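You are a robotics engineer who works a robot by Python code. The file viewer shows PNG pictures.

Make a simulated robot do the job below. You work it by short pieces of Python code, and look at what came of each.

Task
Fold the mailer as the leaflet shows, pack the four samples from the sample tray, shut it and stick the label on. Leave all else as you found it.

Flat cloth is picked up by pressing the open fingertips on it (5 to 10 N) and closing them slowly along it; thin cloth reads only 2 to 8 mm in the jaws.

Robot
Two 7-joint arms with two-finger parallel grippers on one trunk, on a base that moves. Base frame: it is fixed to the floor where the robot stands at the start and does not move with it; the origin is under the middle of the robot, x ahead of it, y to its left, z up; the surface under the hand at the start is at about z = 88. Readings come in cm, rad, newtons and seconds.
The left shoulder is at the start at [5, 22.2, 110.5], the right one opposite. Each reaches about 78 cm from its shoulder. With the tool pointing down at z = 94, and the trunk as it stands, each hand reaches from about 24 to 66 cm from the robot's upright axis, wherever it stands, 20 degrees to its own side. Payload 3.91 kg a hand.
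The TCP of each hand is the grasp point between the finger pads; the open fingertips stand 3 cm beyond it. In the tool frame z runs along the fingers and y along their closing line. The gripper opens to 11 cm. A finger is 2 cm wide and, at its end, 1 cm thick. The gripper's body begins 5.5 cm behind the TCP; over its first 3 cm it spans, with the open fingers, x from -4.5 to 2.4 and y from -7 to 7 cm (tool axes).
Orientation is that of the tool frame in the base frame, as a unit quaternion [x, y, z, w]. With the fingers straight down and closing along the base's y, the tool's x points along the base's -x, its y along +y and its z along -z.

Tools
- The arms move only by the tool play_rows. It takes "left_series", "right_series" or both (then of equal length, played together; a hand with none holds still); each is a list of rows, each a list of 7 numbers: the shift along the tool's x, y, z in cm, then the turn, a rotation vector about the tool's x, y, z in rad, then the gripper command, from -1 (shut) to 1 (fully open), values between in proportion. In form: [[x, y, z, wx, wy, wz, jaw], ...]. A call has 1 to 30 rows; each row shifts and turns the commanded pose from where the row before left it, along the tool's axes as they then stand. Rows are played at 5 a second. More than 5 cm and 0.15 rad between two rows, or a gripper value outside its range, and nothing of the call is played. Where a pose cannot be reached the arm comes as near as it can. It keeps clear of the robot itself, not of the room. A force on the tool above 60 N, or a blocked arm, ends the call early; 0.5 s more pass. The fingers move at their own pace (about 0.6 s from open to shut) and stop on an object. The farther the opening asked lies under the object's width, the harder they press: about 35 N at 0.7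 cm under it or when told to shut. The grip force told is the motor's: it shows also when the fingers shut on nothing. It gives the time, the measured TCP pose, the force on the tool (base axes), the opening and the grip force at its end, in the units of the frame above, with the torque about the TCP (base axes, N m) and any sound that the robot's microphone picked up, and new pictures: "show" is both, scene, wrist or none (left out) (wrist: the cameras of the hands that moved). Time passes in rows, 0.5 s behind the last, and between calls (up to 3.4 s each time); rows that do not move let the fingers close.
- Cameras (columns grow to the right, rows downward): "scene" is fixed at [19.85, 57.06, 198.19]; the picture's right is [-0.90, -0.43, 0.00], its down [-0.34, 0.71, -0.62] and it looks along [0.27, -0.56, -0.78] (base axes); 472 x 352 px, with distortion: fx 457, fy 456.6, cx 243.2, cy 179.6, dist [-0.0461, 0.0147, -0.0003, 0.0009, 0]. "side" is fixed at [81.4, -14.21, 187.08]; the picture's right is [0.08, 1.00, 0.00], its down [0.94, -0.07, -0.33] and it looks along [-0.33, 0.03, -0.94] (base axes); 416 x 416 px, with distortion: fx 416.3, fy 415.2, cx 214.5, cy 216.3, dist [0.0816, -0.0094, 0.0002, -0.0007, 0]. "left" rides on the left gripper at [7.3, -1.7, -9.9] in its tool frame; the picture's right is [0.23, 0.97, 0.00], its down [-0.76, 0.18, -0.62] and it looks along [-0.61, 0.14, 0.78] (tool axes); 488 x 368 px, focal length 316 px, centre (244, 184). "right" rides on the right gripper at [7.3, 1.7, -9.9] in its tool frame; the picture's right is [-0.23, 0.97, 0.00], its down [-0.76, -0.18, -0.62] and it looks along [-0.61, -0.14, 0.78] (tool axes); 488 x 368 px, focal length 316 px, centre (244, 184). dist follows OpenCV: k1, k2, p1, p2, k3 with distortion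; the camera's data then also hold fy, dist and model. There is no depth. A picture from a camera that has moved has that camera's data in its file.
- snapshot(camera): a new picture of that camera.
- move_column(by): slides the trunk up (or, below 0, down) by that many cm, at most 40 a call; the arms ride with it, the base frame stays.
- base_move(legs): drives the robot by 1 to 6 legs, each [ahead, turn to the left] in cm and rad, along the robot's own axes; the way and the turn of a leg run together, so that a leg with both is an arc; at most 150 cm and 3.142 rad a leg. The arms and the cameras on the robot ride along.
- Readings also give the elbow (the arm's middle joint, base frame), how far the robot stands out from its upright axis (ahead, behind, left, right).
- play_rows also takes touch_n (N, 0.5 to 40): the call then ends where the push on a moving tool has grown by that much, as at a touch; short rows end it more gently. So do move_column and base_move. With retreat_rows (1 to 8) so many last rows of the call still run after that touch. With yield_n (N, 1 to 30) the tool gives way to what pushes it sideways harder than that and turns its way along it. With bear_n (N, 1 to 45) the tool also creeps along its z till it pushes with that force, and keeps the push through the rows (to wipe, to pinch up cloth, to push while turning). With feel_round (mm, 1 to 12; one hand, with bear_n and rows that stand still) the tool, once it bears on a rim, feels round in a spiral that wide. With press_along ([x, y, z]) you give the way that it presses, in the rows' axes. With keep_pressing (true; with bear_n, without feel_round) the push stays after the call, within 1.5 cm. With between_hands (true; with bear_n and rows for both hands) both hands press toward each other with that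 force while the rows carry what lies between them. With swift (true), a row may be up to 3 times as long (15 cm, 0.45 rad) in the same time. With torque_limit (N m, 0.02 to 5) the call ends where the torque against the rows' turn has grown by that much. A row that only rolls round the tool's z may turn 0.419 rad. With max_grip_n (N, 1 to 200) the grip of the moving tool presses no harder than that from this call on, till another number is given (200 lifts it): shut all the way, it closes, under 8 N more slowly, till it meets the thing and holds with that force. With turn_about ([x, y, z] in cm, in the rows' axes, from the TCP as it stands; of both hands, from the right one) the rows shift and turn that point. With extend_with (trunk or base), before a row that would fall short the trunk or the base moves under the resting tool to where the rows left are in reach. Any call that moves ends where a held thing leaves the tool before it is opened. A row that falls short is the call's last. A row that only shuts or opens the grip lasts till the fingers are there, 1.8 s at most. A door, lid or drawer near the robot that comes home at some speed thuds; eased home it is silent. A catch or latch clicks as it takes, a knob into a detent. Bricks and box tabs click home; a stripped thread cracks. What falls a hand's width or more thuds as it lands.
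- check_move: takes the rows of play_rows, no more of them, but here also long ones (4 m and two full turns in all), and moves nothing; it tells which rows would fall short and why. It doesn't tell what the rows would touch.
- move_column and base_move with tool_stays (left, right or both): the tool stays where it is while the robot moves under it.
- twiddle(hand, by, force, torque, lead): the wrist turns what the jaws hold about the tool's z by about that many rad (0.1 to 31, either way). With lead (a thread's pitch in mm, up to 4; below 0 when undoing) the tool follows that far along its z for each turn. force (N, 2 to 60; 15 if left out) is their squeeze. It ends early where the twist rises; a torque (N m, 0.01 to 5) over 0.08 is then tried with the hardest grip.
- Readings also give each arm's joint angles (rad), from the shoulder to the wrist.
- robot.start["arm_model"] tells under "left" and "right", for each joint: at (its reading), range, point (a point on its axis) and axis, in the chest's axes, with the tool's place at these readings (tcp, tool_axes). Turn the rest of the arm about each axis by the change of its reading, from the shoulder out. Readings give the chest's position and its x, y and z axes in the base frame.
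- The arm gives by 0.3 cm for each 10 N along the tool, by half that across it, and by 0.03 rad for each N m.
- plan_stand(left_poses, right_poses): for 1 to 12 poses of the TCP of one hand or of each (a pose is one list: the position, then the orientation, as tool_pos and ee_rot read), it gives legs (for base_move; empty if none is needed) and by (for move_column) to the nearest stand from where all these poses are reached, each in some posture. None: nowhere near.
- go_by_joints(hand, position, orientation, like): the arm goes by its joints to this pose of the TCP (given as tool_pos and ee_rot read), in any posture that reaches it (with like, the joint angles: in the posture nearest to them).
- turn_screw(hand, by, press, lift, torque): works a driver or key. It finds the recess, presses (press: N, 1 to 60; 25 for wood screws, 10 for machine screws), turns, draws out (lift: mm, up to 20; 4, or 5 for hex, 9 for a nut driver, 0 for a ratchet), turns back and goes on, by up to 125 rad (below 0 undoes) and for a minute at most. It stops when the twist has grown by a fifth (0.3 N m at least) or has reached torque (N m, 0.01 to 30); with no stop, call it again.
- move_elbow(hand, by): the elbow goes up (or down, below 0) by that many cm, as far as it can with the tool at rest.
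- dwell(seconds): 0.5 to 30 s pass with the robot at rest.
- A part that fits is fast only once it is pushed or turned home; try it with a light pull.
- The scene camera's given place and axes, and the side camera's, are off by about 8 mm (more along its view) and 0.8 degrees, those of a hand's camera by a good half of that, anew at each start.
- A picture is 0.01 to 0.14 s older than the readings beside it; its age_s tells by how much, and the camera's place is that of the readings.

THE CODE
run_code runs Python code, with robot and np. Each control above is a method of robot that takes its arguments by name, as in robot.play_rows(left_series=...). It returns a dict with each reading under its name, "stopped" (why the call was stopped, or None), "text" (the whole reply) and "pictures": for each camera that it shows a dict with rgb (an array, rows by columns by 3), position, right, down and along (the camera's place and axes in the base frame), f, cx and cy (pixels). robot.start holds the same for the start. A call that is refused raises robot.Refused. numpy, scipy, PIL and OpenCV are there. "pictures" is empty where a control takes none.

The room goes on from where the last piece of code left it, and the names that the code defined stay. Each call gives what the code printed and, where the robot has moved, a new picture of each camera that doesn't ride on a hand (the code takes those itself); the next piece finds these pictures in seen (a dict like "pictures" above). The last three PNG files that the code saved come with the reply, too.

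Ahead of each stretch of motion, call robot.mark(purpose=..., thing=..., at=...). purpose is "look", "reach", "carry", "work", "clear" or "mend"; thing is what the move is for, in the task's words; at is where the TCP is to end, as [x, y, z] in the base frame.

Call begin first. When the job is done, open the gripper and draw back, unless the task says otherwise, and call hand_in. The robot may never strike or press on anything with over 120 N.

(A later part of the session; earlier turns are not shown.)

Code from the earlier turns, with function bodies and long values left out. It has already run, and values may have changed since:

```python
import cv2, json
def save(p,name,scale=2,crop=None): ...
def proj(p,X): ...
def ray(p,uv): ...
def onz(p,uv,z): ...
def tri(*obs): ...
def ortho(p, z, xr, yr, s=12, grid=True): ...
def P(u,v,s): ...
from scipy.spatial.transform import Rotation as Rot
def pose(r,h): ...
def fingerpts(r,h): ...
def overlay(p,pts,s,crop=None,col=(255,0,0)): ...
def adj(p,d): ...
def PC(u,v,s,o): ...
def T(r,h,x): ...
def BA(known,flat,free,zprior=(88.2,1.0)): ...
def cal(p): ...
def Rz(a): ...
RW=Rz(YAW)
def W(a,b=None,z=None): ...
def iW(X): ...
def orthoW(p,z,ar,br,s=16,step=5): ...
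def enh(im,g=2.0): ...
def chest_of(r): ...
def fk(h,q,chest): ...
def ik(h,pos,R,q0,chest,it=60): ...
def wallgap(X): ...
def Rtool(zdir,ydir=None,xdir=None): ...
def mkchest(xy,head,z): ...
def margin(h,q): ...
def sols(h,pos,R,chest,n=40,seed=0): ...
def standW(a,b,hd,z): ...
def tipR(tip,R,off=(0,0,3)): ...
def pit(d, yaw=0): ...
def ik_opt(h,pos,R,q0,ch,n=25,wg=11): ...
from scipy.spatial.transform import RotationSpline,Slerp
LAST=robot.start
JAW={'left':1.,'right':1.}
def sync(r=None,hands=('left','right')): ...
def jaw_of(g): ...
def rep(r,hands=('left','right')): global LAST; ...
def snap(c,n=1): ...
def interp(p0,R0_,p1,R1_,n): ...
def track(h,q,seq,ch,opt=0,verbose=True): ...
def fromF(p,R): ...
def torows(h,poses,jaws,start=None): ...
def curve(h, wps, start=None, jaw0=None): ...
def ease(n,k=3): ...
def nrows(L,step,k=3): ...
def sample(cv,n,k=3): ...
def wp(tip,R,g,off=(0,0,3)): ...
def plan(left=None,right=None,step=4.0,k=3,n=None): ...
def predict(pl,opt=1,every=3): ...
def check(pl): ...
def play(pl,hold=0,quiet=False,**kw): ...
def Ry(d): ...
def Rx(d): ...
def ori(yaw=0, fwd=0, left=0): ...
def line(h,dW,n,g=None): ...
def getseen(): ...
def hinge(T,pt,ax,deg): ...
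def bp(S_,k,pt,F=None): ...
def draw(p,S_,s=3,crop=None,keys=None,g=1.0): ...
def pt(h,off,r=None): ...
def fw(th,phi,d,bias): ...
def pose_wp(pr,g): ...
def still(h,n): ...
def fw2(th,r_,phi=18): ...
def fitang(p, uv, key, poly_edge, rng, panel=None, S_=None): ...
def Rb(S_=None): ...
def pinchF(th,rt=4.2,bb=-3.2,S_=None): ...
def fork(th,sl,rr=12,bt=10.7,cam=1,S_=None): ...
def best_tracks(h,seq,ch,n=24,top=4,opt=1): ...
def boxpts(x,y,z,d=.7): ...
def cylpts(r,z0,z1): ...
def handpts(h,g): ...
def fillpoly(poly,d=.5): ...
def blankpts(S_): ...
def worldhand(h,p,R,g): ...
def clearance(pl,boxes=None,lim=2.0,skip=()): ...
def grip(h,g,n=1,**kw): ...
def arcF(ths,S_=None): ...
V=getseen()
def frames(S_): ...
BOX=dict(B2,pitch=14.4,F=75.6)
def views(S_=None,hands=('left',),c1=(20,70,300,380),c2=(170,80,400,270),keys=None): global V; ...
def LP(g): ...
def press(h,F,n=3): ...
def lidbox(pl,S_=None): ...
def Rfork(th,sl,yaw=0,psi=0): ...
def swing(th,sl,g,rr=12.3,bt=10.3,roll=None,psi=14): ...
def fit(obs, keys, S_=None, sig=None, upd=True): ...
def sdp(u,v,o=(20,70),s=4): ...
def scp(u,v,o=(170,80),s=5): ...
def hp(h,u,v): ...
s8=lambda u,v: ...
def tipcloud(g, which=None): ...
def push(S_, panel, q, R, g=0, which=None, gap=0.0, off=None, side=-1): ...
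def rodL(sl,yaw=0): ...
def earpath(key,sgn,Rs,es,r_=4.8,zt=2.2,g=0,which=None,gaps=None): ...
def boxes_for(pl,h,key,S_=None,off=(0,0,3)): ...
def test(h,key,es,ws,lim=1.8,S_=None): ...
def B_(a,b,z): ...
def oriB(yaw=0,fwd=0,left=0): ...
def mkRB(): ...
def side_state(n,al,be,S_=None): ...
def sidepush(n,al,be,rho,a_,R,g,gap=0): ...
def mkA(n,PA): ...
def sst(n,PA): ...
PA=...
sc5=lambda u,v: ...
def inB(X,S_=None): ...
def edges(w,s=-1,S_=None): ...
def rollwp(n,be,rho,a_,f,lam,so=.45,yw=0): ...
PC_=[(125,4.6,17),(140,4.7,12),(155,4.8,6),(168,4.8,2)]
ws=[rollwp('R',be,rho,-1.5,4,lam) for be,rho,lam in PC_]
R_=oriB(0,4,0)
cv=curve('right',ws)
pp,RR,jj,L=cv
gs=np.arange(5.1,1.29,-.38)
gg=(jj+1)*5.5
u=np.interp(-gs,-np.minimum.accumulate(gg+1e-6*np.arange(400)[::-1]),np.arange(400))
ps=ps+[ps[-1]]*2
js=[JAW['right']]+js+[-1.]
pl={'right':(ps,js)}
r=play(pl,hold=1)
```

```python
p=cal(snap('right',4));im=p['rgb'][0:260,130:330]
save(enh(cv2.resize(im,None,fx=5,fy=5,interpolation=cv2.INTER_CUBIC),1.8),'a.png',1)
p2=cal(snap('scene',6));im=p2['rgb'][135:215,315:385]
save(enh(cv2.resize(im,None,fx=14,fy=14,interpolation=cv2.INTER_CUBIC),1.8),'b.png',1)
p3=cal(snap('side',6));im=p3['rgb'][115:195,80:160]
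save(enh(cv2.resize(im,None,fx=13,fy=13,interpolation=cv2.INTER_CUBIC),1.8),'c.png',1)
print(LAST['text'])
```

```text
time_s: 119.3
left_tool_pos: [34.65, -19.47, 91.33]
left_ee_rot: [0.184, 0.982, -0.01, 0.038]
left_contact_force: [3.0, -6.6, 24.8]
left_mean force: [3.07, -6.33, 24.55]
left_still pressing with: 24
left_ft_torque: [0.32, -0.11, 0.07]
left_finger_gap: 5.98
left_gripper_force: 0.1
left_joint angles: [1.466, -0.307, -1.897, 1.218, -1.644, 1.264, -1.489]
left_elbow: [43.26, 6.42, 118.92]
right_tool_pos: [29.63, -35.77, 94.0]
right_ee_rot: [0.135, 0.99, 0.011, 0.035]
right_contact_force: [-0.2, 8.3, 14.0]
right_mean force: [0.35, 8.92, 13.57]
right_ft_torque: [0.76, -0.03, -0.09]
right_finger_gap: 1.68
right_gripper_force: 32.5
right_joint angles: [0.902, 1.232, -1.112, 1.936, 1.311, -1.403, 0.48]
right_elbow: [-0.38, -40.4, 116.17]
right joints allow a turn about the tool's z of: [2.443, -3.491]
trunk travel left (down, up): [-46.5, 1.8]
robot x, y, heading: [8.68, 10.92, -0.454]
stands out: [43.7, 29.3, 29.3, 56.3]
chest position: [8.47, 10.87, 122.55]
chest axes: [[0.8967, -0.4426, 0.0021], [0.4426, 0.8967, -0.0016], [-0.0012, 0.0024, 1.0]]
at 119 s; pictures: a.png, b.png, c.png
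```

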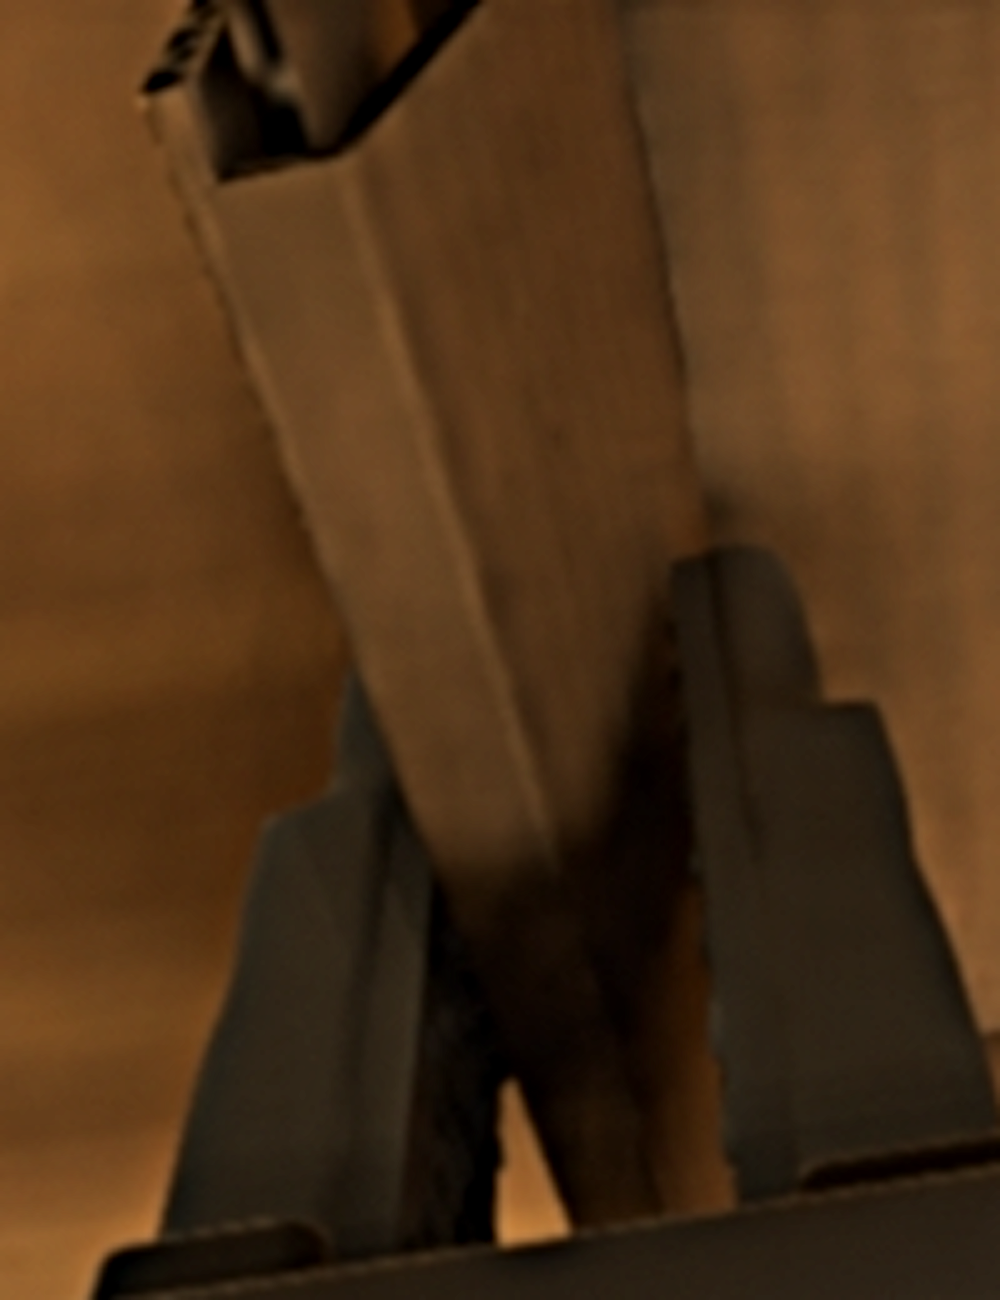

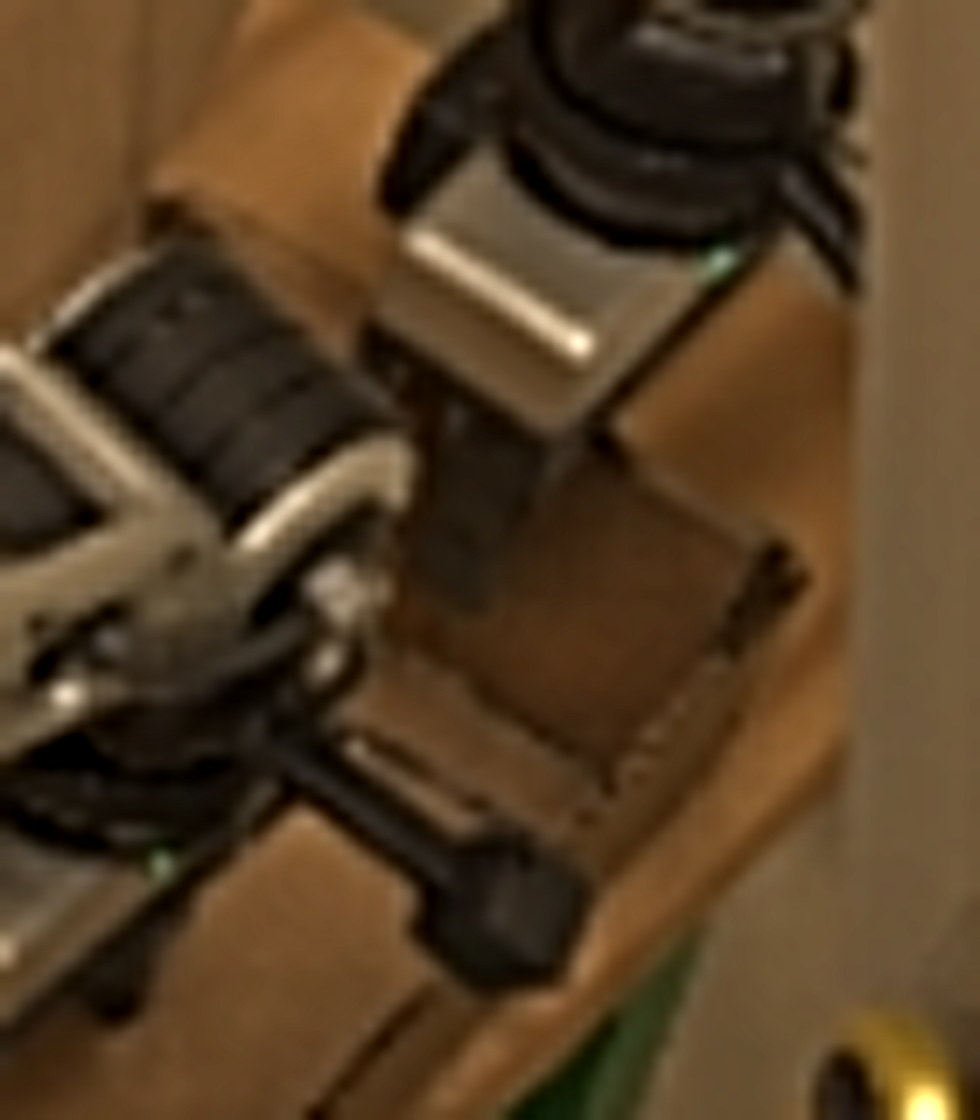

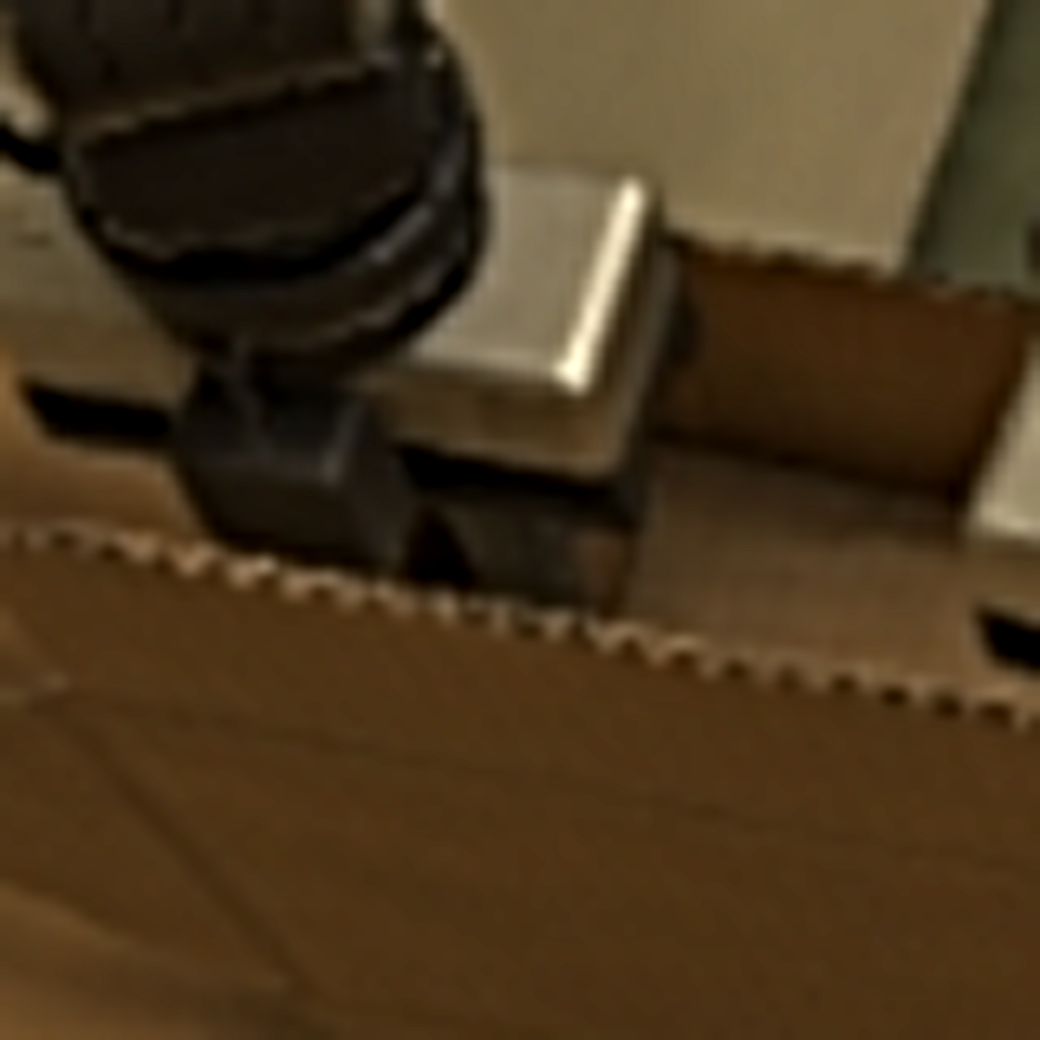

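```python
R_=oriB(0,4,0)
rows=[(2.3,-1.0,2.9),(2.9,-1.3,2.3),(3.3,-1.5,1.4),(3.3,-1.5,.9),(3.3,-1.38,1.0),(2.95,-1.2,1.15),(2.6,-1.02,1.3),(2.25,-.85,1.5),(1.9,-.7,1.7),(1.55,-.58,1.9),(1.2,-.5,2.05),(.85,-.5,2.15),(0,-.5,2.15)]
ws=[wp(B_(-1.5,-11.8-s,z),R_,g) for g,s,z in rows]
pl={'right':([w[:2] for w in ws],[w[2] for w in ws])}
robot.mark(purpose='mend',thing='right inner side wall of the mailer',at=ws[-1][0].tolist())
r=play(pl,hold=1);rep(r,['left']);print(r['text'][-400:])
views(BOX,['right'],c2=(170,50,400,270))
```

```text
t 122.4 stopped: None []
  right tip [-10.85 -14.41   1.64] z [ 0.06  0.01 -1.  ] y [-0.12  0.99 -0.  ] F [-2.25  4.59 -6.8 ] T [-0.06 -0.07 -0.03] gap 0.85 grip 35.9
     q [ 0.88  1.22 -1.13  1.93  1.25 -1.4   0.5 ] elbow [-36.4 -29.6  27.5] wallgap 9.4
  stand [-48.31  20.96] -3.3 chest z 122.5
  TEXT ["right joints allow a turn about the tool's z of: [2.443, -3.491]"]
  err right [-0.15 -0.01 -0.51] [-0.13  0.39  0.19]
t 122.4 stopped: None []
  left tip [-12.41   2.96   0.36] z [ 0.07 -0.   -1.  ] y [-0.02  1.   -0.  ] F [ 3.23 -3.31 24.3 ] T [ 0.23  0.07 -0.02] gap 5.96 grip 0.2
     q [ 1.47 -0.3  -1.89  1.23 -1.64  1.26 -1.49] elbow [-14.8  30.5  31. ] wallgap 68.2
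  stand [-48.31  20.96] -3.3 chest z 122.5
.88, 1.218, -1.127, 1.932, 1.253, -1.396, 0.501]
right_elbow: [0.07, -40.35, 115.48]
right joints allow a turn about the tool's z of: [2.443, -3.491]
trunk travel left (down, up): [-46.5, 1.8]
robot x, y, heading: [8.68, 10.92, -0.454]
stands out: [43.6, 29.3, 29.3, 56.2]
chest position: [8.64, 10.77, 122.5]
chest axes: [[0.8967, -0.4427, 0.0009], [0.4427, 0.8967, -0.0004], [-0.0006, 0.0008, 1.0]]
at 122 s; pictures: scene, side, a.png, b.png, c.png
```

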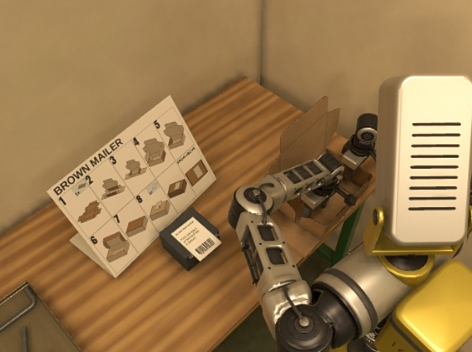

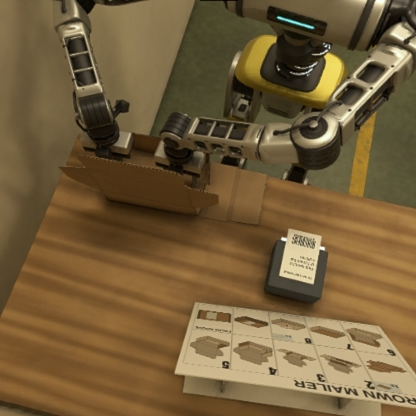

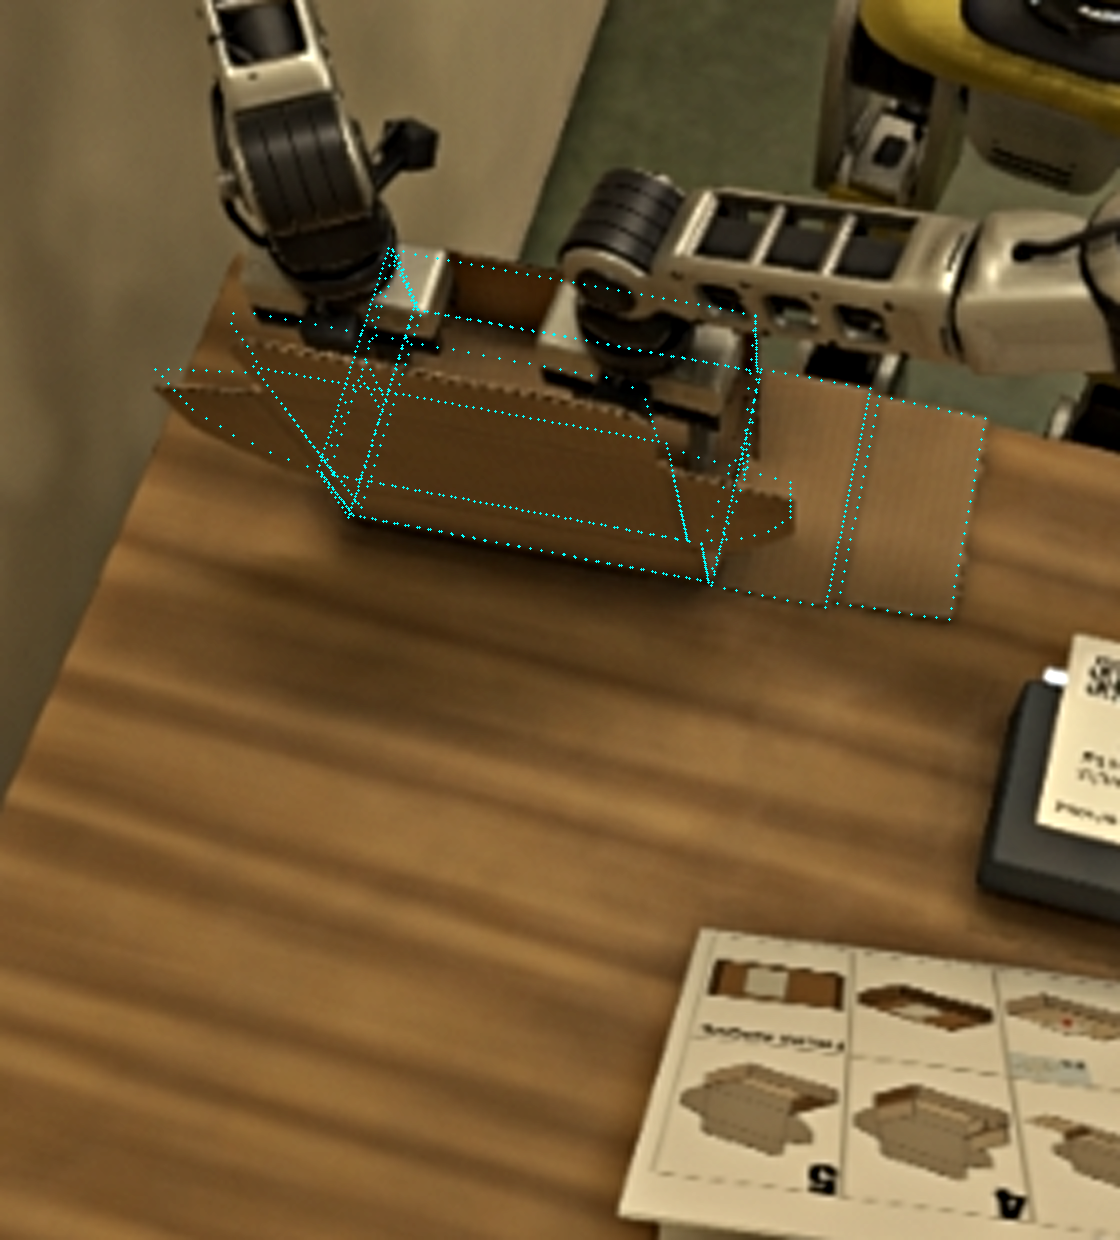

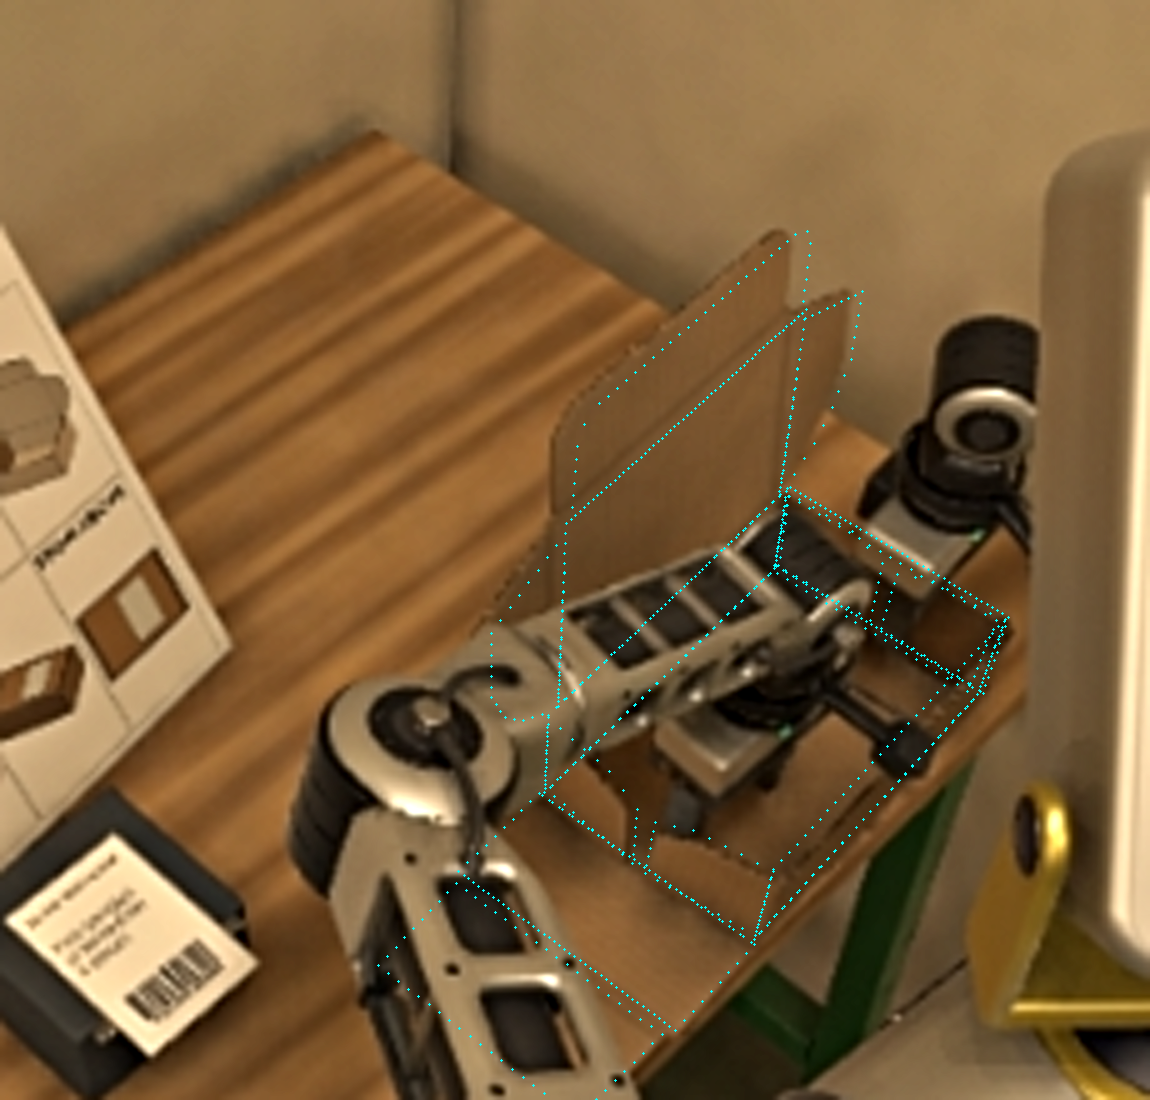

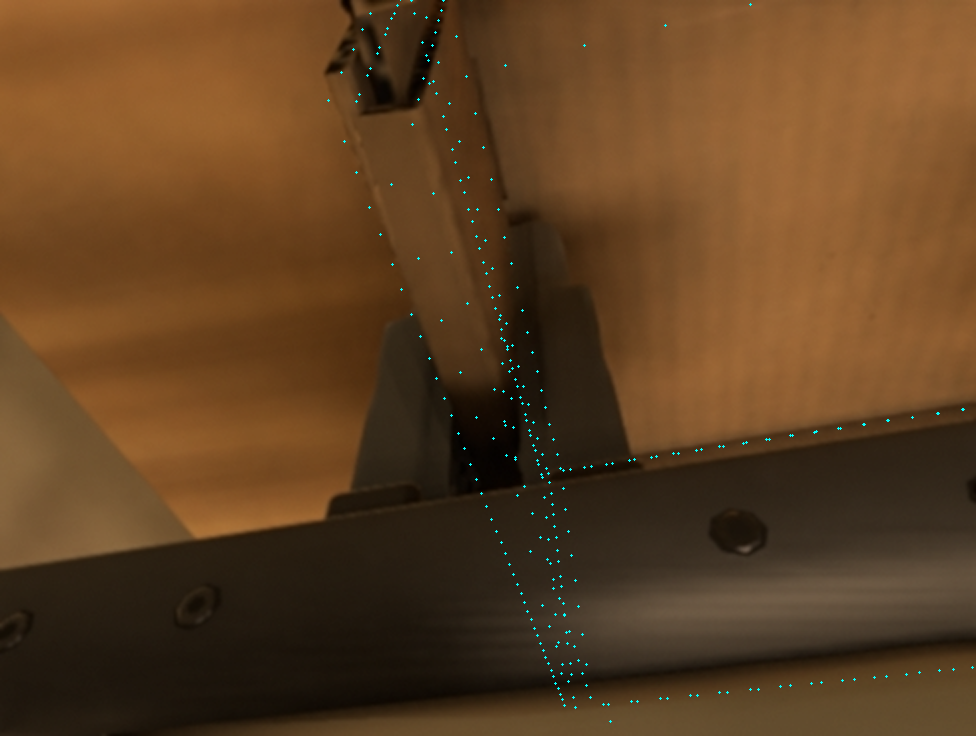

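```python
p=cal(snap('right',6));im=p['rgb'][0:150,150:300]
save(enh(cv2.resize(im,None,fx=8,fy=8,interpolation=cv2.INTER_CUBIC),1.8),'a.png',1)
p2=cal(snap('scene',8));im=p2['rgb'][135:215,315:385]
save(enh(cv2.resize(im,None,fx=14,fy=14,interpolation=cv2.INTER_CUBIC),1.8),'b.png',1)
print(LAST['text'][:700]);print([k for k in LAST])
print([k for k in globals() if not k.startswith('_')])
```

```text
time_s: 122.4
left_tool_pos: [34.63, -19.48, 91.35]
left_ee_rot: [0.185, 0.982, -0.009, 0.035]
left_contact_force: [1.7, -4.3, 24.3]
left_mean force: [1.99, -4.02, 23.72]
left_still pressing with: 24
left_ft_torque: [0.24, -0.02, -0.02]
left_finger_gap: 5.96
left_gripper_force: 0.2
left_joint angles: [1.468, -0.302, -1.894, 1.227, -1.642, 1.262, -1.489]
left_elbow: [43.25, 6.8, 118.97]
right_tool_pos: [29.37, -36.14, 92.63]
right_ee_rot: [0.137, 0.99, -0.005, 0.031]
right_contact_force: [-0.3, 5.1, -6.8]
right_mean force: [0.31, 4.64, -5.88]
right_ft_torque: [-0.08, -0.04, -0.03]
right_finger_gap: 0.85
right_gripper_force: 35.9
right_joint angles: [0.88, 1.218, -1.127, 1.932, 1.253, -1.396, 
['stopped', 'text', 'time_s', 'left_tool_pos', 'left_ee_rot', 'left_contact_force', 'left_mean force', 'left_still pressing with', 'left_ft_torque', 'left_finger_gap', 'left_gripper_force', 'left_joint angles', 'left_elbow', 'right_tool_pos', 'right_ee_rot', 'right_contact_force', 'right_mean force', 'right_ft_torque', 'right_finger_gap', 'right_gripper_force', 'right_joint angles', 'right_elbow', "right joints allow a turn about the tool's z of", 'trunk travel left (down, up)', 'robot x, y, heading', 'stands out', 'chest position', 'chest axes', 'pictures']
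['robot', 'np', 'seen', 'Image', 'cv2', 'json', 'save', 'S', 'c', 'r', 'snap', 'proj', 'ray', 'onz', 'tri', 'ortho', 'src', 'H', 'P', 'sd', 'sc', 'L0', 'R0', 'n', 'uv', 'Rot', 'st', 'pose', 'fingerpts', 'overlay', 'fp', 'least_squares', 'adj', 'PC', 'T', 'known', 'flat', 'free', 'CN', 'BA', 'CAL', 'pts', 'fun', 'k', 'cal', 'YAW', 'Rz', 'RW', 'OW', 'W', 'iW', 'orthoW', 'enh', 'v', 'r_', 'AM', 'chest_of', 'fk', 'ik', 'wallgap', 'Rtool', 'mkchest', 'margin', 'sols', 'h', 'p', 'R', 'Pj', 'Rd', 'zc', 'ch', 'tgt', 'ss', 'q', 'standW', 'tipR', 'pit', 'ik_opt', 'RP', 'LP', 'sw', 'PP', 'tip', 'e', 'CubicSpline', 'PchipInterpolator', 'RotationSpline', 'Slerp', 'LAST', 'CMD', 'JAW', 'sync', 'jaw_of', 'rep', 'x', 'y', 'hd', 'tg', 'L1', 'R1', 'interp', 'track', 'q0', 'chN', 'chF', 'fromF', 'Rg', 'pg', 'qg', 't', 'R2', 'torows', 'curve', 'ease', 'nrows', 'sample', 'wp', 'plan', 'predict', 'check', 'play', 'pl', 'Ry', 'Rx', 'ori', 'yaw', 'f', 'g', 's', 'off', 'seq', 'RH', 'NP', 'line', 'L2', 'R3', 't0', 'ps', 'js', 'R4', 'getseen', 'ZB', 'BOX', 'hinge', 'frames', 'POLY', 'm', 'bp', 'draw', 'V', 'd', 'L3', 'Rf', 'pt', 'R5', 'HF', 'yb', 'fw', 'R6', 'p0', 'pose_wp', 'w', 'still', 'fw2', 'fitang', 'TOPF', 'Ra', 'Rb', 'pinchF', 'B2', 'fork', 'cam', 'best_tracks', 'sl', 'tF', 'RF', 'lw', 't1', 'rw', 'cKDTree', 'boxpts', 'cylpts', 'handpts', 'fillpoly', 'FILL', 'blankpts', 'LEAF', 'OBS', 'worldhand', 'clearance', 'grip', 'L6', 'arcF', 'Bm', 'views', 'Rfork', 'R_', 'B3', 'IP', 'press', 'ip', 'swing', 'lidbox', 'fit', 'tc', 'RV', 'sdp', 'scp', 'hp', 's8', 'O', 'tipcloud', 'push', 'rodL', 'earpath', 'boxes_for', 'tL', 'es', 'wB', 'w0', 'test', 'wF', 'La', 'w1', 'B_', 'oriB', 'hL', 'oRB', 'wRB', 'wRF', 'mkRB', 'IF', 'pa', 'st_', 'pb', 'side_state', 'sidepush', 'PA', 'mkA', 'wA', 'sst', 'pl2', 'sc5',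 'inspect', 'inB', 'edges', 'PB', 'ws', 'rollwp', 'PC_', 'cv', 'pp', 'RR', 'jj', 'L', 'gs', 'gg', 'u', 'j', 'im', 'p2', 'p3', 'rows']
at 122 s; pictures: a.png, b.png
```

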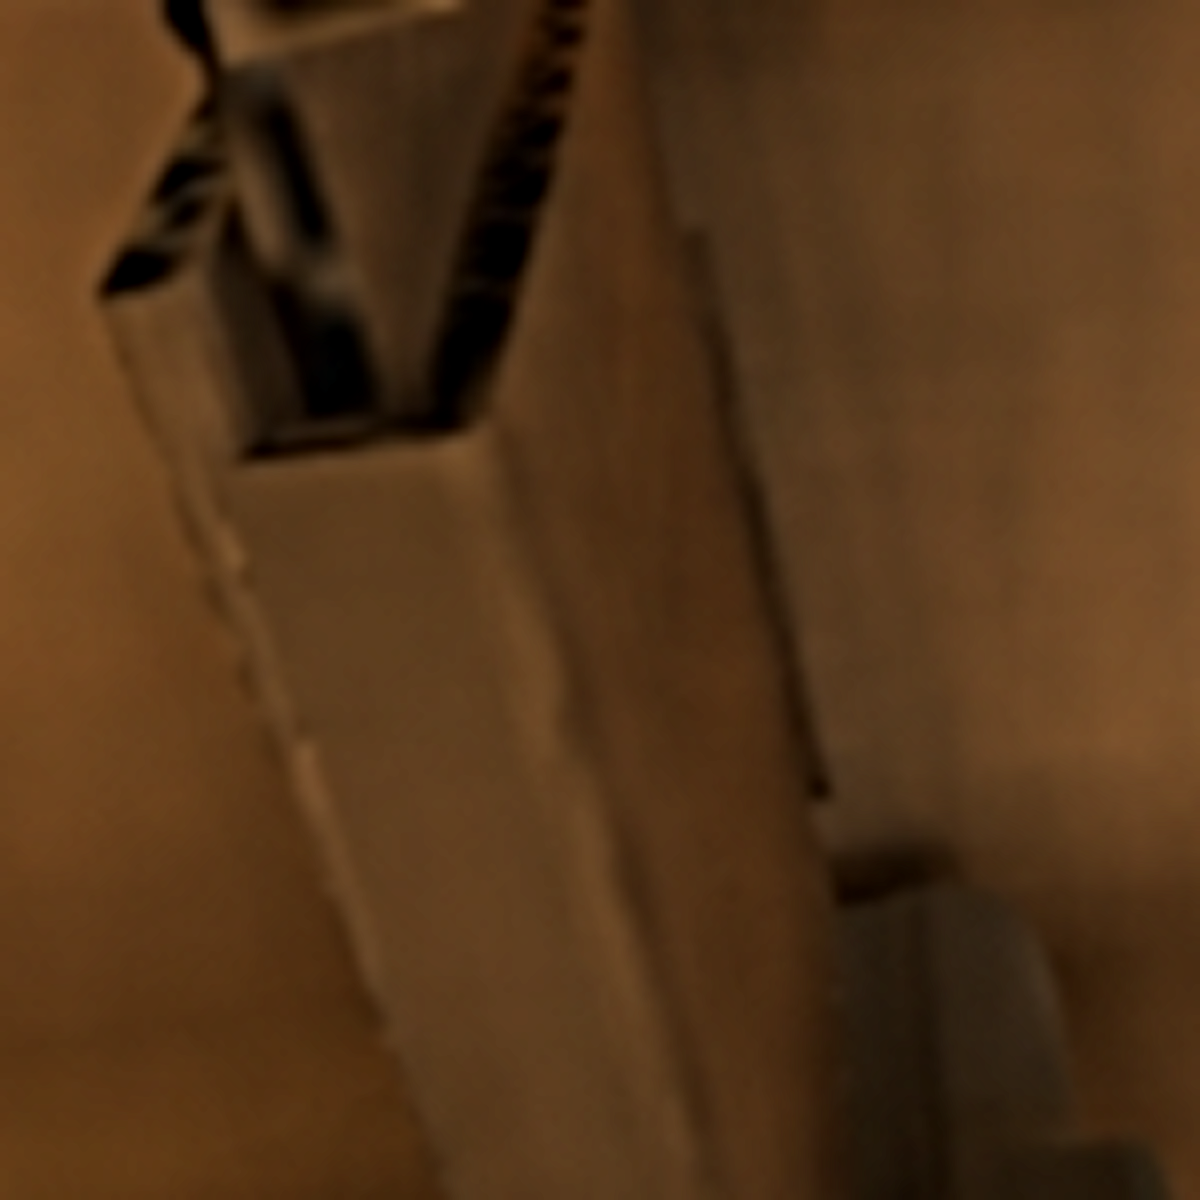

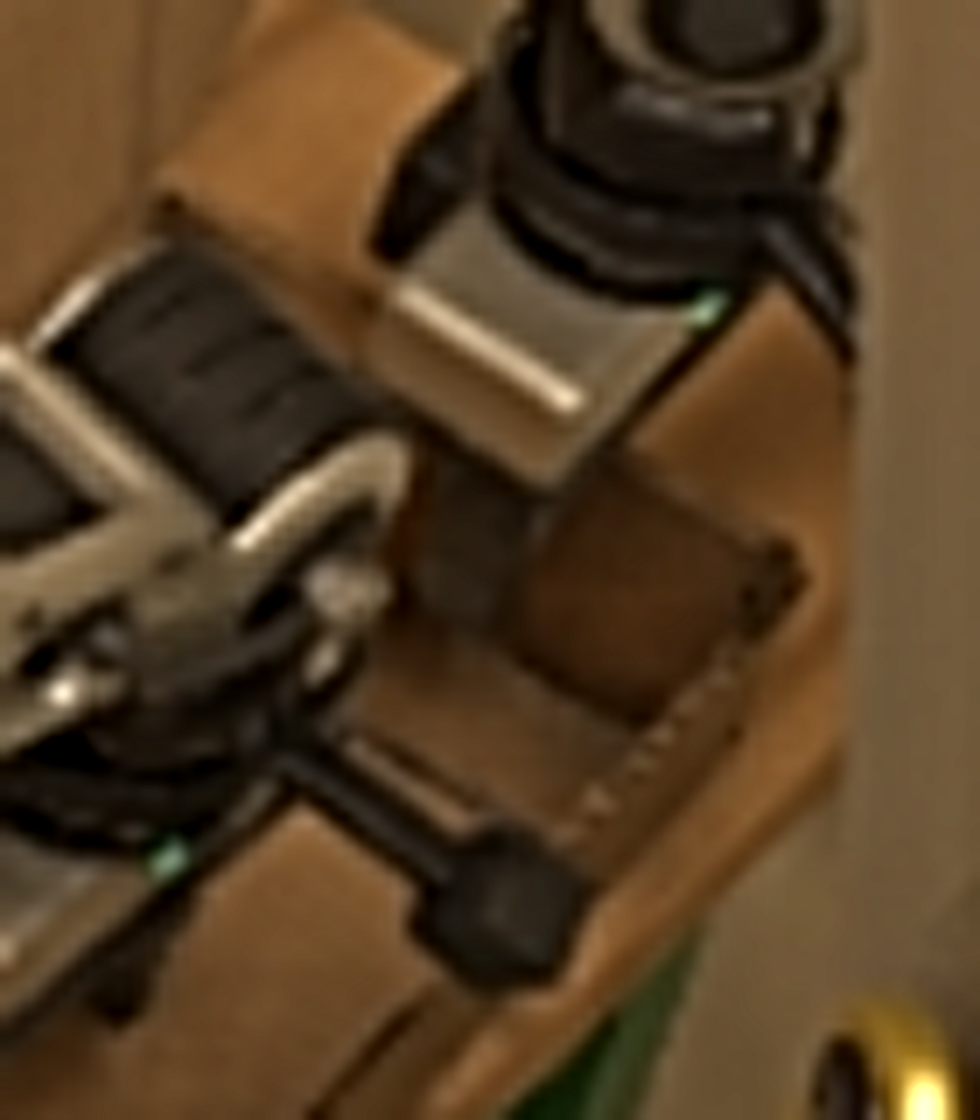

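```python
print(PA)
_frames0=frames
def frames(S_):
    if 'T0' not in S_: return _frames0(S_)
    F=_frames0(dict(S_,a=0,b=0,z=0,yaw=0,pitch=0,roll=0));return {k:S_['T0']@v for k,v in F.items()}
def TW(p,R):
    T=np.eye(4);T[:3,:3]=RW.T@R;T[:3,3]=iW(p);return T
def fromT(T): return (W(T[:3,3]),RW@T[:3,:3])
def setT(S_,T):
    S2={k:v for k,v in S_.items() if k!='T0'};R=T[:3,:3]
    yw,pi,ro=Rot.from_matrix(R).as_euler('ZYX',degrees=True)
    S2.update(yaw=yw,pitch=pi,roll=ro,a=0,b=0,z=0);o=_frames0(S2)['base'][:3,3]
    S2.update(a=T[0,3]-o[0],b=T[1,3]-o[1],z=T[2,3]-o[2])
    assert np.allclose(_frames0(S2)['base'],T,atol=1e-3)
    return S2
V['right']=cal(snap('right',4));V['left']=cal(snap('left',4))
O=[sdp(160,385)+('dR',(27,-16.95)),sdp(792,497)+('dL',(27,16.95)),sdp(450,377)+('T',[(36.7,-8),(36.7,8)]),sdp(352,516)+('base',(7.55,-11.8)),sdp(710,583)+('base',(7.55,11.8)),sdp(986,419)+('p2L',(-7.05,26.8)),sdp(951,619)+('p2L',(7.05,26.8)),
   sc5(850,289)+('dR',(27,-16.95)),sc5(786,306)+('L',(29.9,-10.7)),sc5(552,518)+('L',(29.9,10.7))]
fit(O,['B','L'],sig=dict(B=5,L=5))
print(inB(pt('right',(0,0,3))),BOX)
```

```text
[(0, 0, 4.6, -7.0, 47, 0, -4, 0, 0.45), (8, 0, 4.6, -7.0, 47, 0, -4, 0, 0), (25, 0, 4.5, -6.9, 47, 0, -3, 0, 0), (45, 0, 4.4, -6.5, 44, 0, -2, 0, 0), (65, 0, 4.4, -5.4, 33, 0, 0, 0, 0), (80, 0, 4.5, -3.6, 20, 0, 3, 2.5, 0), (90, 6, 4.5, -2.2, 10, 0, 7, 5.5, 0)]
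 fit {'B': 86.75, 'L': -2.23} res [-2.4 -0.6 -1.3 -0.1  0.1 -0.7 -0.5  0.5 -0.2 -0.4 -0.2 -0.6  0.   0.1 -0.7  1.1 -0.8 -0.2 -0.7]
[ -1.67 -11.3    1.64] {'a': -10.53, 'b': -3.0, 'yaw': 6.8, 'z': 0.25, 'F': 89, 'B': 86.75, 'L': -2.23, 'T': 0, 'eFL': 83, 'eFR': 90, 'eBL': 83, 'eBR': 90, 'sL': 0, 'sR': 90, 'p1L': 0, 'p1R': 90, 'p2L': 0, 'p2R': 90, 'dL': 2, 'dR': 0, 'pitch': 0}
at 122 s; pictures: none, as the robot has not moved
```

```python
BOX.update(b=-2.9,roll=0)
BOX0=dict(BOX)
G=np.linalg.inv(TW(*pose(LAST,'right')))@frames(BOX)['base']
def handfor(S_,G_=None): return fromT(frames(S_)['base']@np.linalg.inv(G if G_ is None else G_))
def boxfor(p,R,S_=None,G_=None): return setT(S_ or BOX,TW(p,R)@(G if G_ is None else G_))
def tipped(ro,lift,S_=None):
    S_=S_ or BOX0;T=frames(S_)['base'].copy()
    T=hinge(T,(0,-11.95),(1,0,0),ro);T[2,3]+=lift
    return setT(S_,T)
St=tipped(10,.8);print(bp(St,'p2L',(0,26.8)),bp(St,'eBL',(14.4,16.4)))
wl=[wp(B_(-1.1,6.4,8.5),oriB(-5,3,-2),5.5),wp(B_(-1,10,11.5),oriB(-3,2,-8),4),wp(B_(-.5,19,13),oriB(0,0,-22),1.5),wp(B_(0,28,10),oriB(0,0,-38),0),wp(B_(0,29.5,4.5),oriB(0,0,-47),0)]
pl=plan(left=wl,step=3.6);n=len(pl['left'][0]);print(n)
k0=n-9
ro=np.r_[np.zeros(k0),ease(n-k0,3)]
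boxes=[tipped(10*x,.5+.3*x) for x in ro]
pl['right']=([handfor(b) for b in boxes],[-1.]*n)
clearance(pl,boxes,lim=3,skip=[('right','fingers')]);check(pl)
w5=wp(B_(0,24.3,2.2),oriB(0,0,-48),0);clearance({'left':([w5[:2]],[-1])},St,lim=3)
```

```text
[-13.63  23.13   7.78] [-8.67  7.94 12.24]
14
 clearance<3.0: {'left/body/F': (2.9, 0), 'left/body/eBL': (1.9, 0), 'left/body/eFL': (1.0, 0), 'left/fingers/base': (0.1, 0), 'left/fingers/eBL': (1.9, 0), 'left/fingers/eFL': (1.4, 0), 'left/fingers/sL': (1.7, 0), 'left/fingers/table': (0.3, 0), 'right/body/eFR': (2.7, 0), 'right/body/sR': (2.4, 0), 'right/body/p1R': (2.4, 0), 'right/body/p2R': (2.4, 0), 'right/fingers/table': (2.1, 5), 'hands': (2.4, 0), 'left/fingers/p2L': (2.3, 11)}
 pred left 14 rows [ 0.95  1.11 -1.46  2.2  -1.71  0.6  -2.04] e 0.000 margin 0.11 wallgap 42 elbow [-28.  68.  26.] wrist [-16.  42.  20.]
 pred right 14 rows [ 1.13  1.3  -1.4   1.85  1.53 -1.24  0.34] e 0.000 margin 0.57 wallgap 9 elbow [-37. -30.  31.] wrist [-12. -19.  24.]
every row is in reach
 clearance<3.0: {'left/body/table': (2.7, 0), 'left/fingers/p2L': (1.3, 0), 'left/fingers/table': (1.5, 0)}
at 122 s; pictures: scene, side
```

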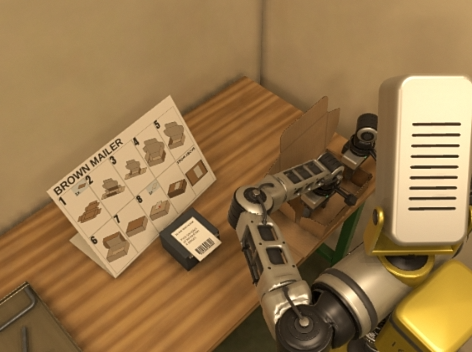

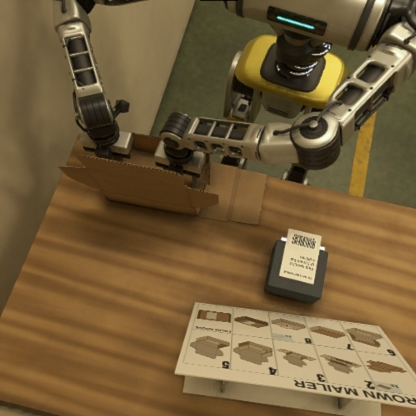

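```python
robot.mark(purpose='reach',thing='left side wall of the mailer',at=wl[-1][0].tolist())
r=play(pl)
BOX=boxfor(*pose(r,'right'));print(BOX)
views(BOX,['left','right'],c2=(170,50,400,270))
```

```text
t 126.4 stopped: None []
  left tip [-13.89  26.33   4.62] z [ 0.08 -0.73 -0.68] y [-0.08  0.68 -0.73] F [0.96 0.29 0.7 ] T [-0.    0.01 -0.02] gap 0.0 grip 26.9
     q [ 1.19  1.11 -1.73  2.21 -1.67  0.5  -2.02] elbow [-26.7  67.6  29. ] wallgap 106.0
  right tip [-10.8  -14.69   2.34] z [ 0.04  0.17 -0.98] y [-0.12  0.98  0.17] F [-0.12  0.28 -0.8 ] T [-0.15  0.06 -0.02] gap 0.85 grip 35.0
     q [ 0.85  1.27 -1.08  1.85  1.47 -1.32  0.34] elbow [-38.1 -30.   28.3] wallgap 9.1
  stand [-48.31  20.96] -3.3 chest z 122.39
  TEXT ["left joints allow a turn about the tool's z of: [0.873, -5.061]", "right joints allow a turn about the tool's z of: [2.618, -3.316]"]
  err left [ 0.14 -0.06  0.12] [0.07 0.26 0.06]
  err right [ 0.02 -0.01 -0.17] [-0.28  0.04  0.14]
{'a': np.float64(-10.520653935452136), 'b': np.float64(-3.105575429653428), 'yaw': np.float64(6.935644559787749), 'z': np.float64(2.9046967101952186), 'F': 89, 'B': 86.75, 'L': -2.23, 'T': 0, 'eFL': 83, 'eFR': 90, 'eBL': 83, 'eBR': 90, 'sL': 0, 'sR': 90, 'p1L': 0, 'p1R': 90, 'p2L': 0, 'p2R': 90, 'dL': 2, 'dR': 0, 'pitch': np.float64(0.07836644052571294), 'roll': np.float64(9.723240439901094)}
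at 126 s; pictures: scene, side, a.png, b.png, c.png
```

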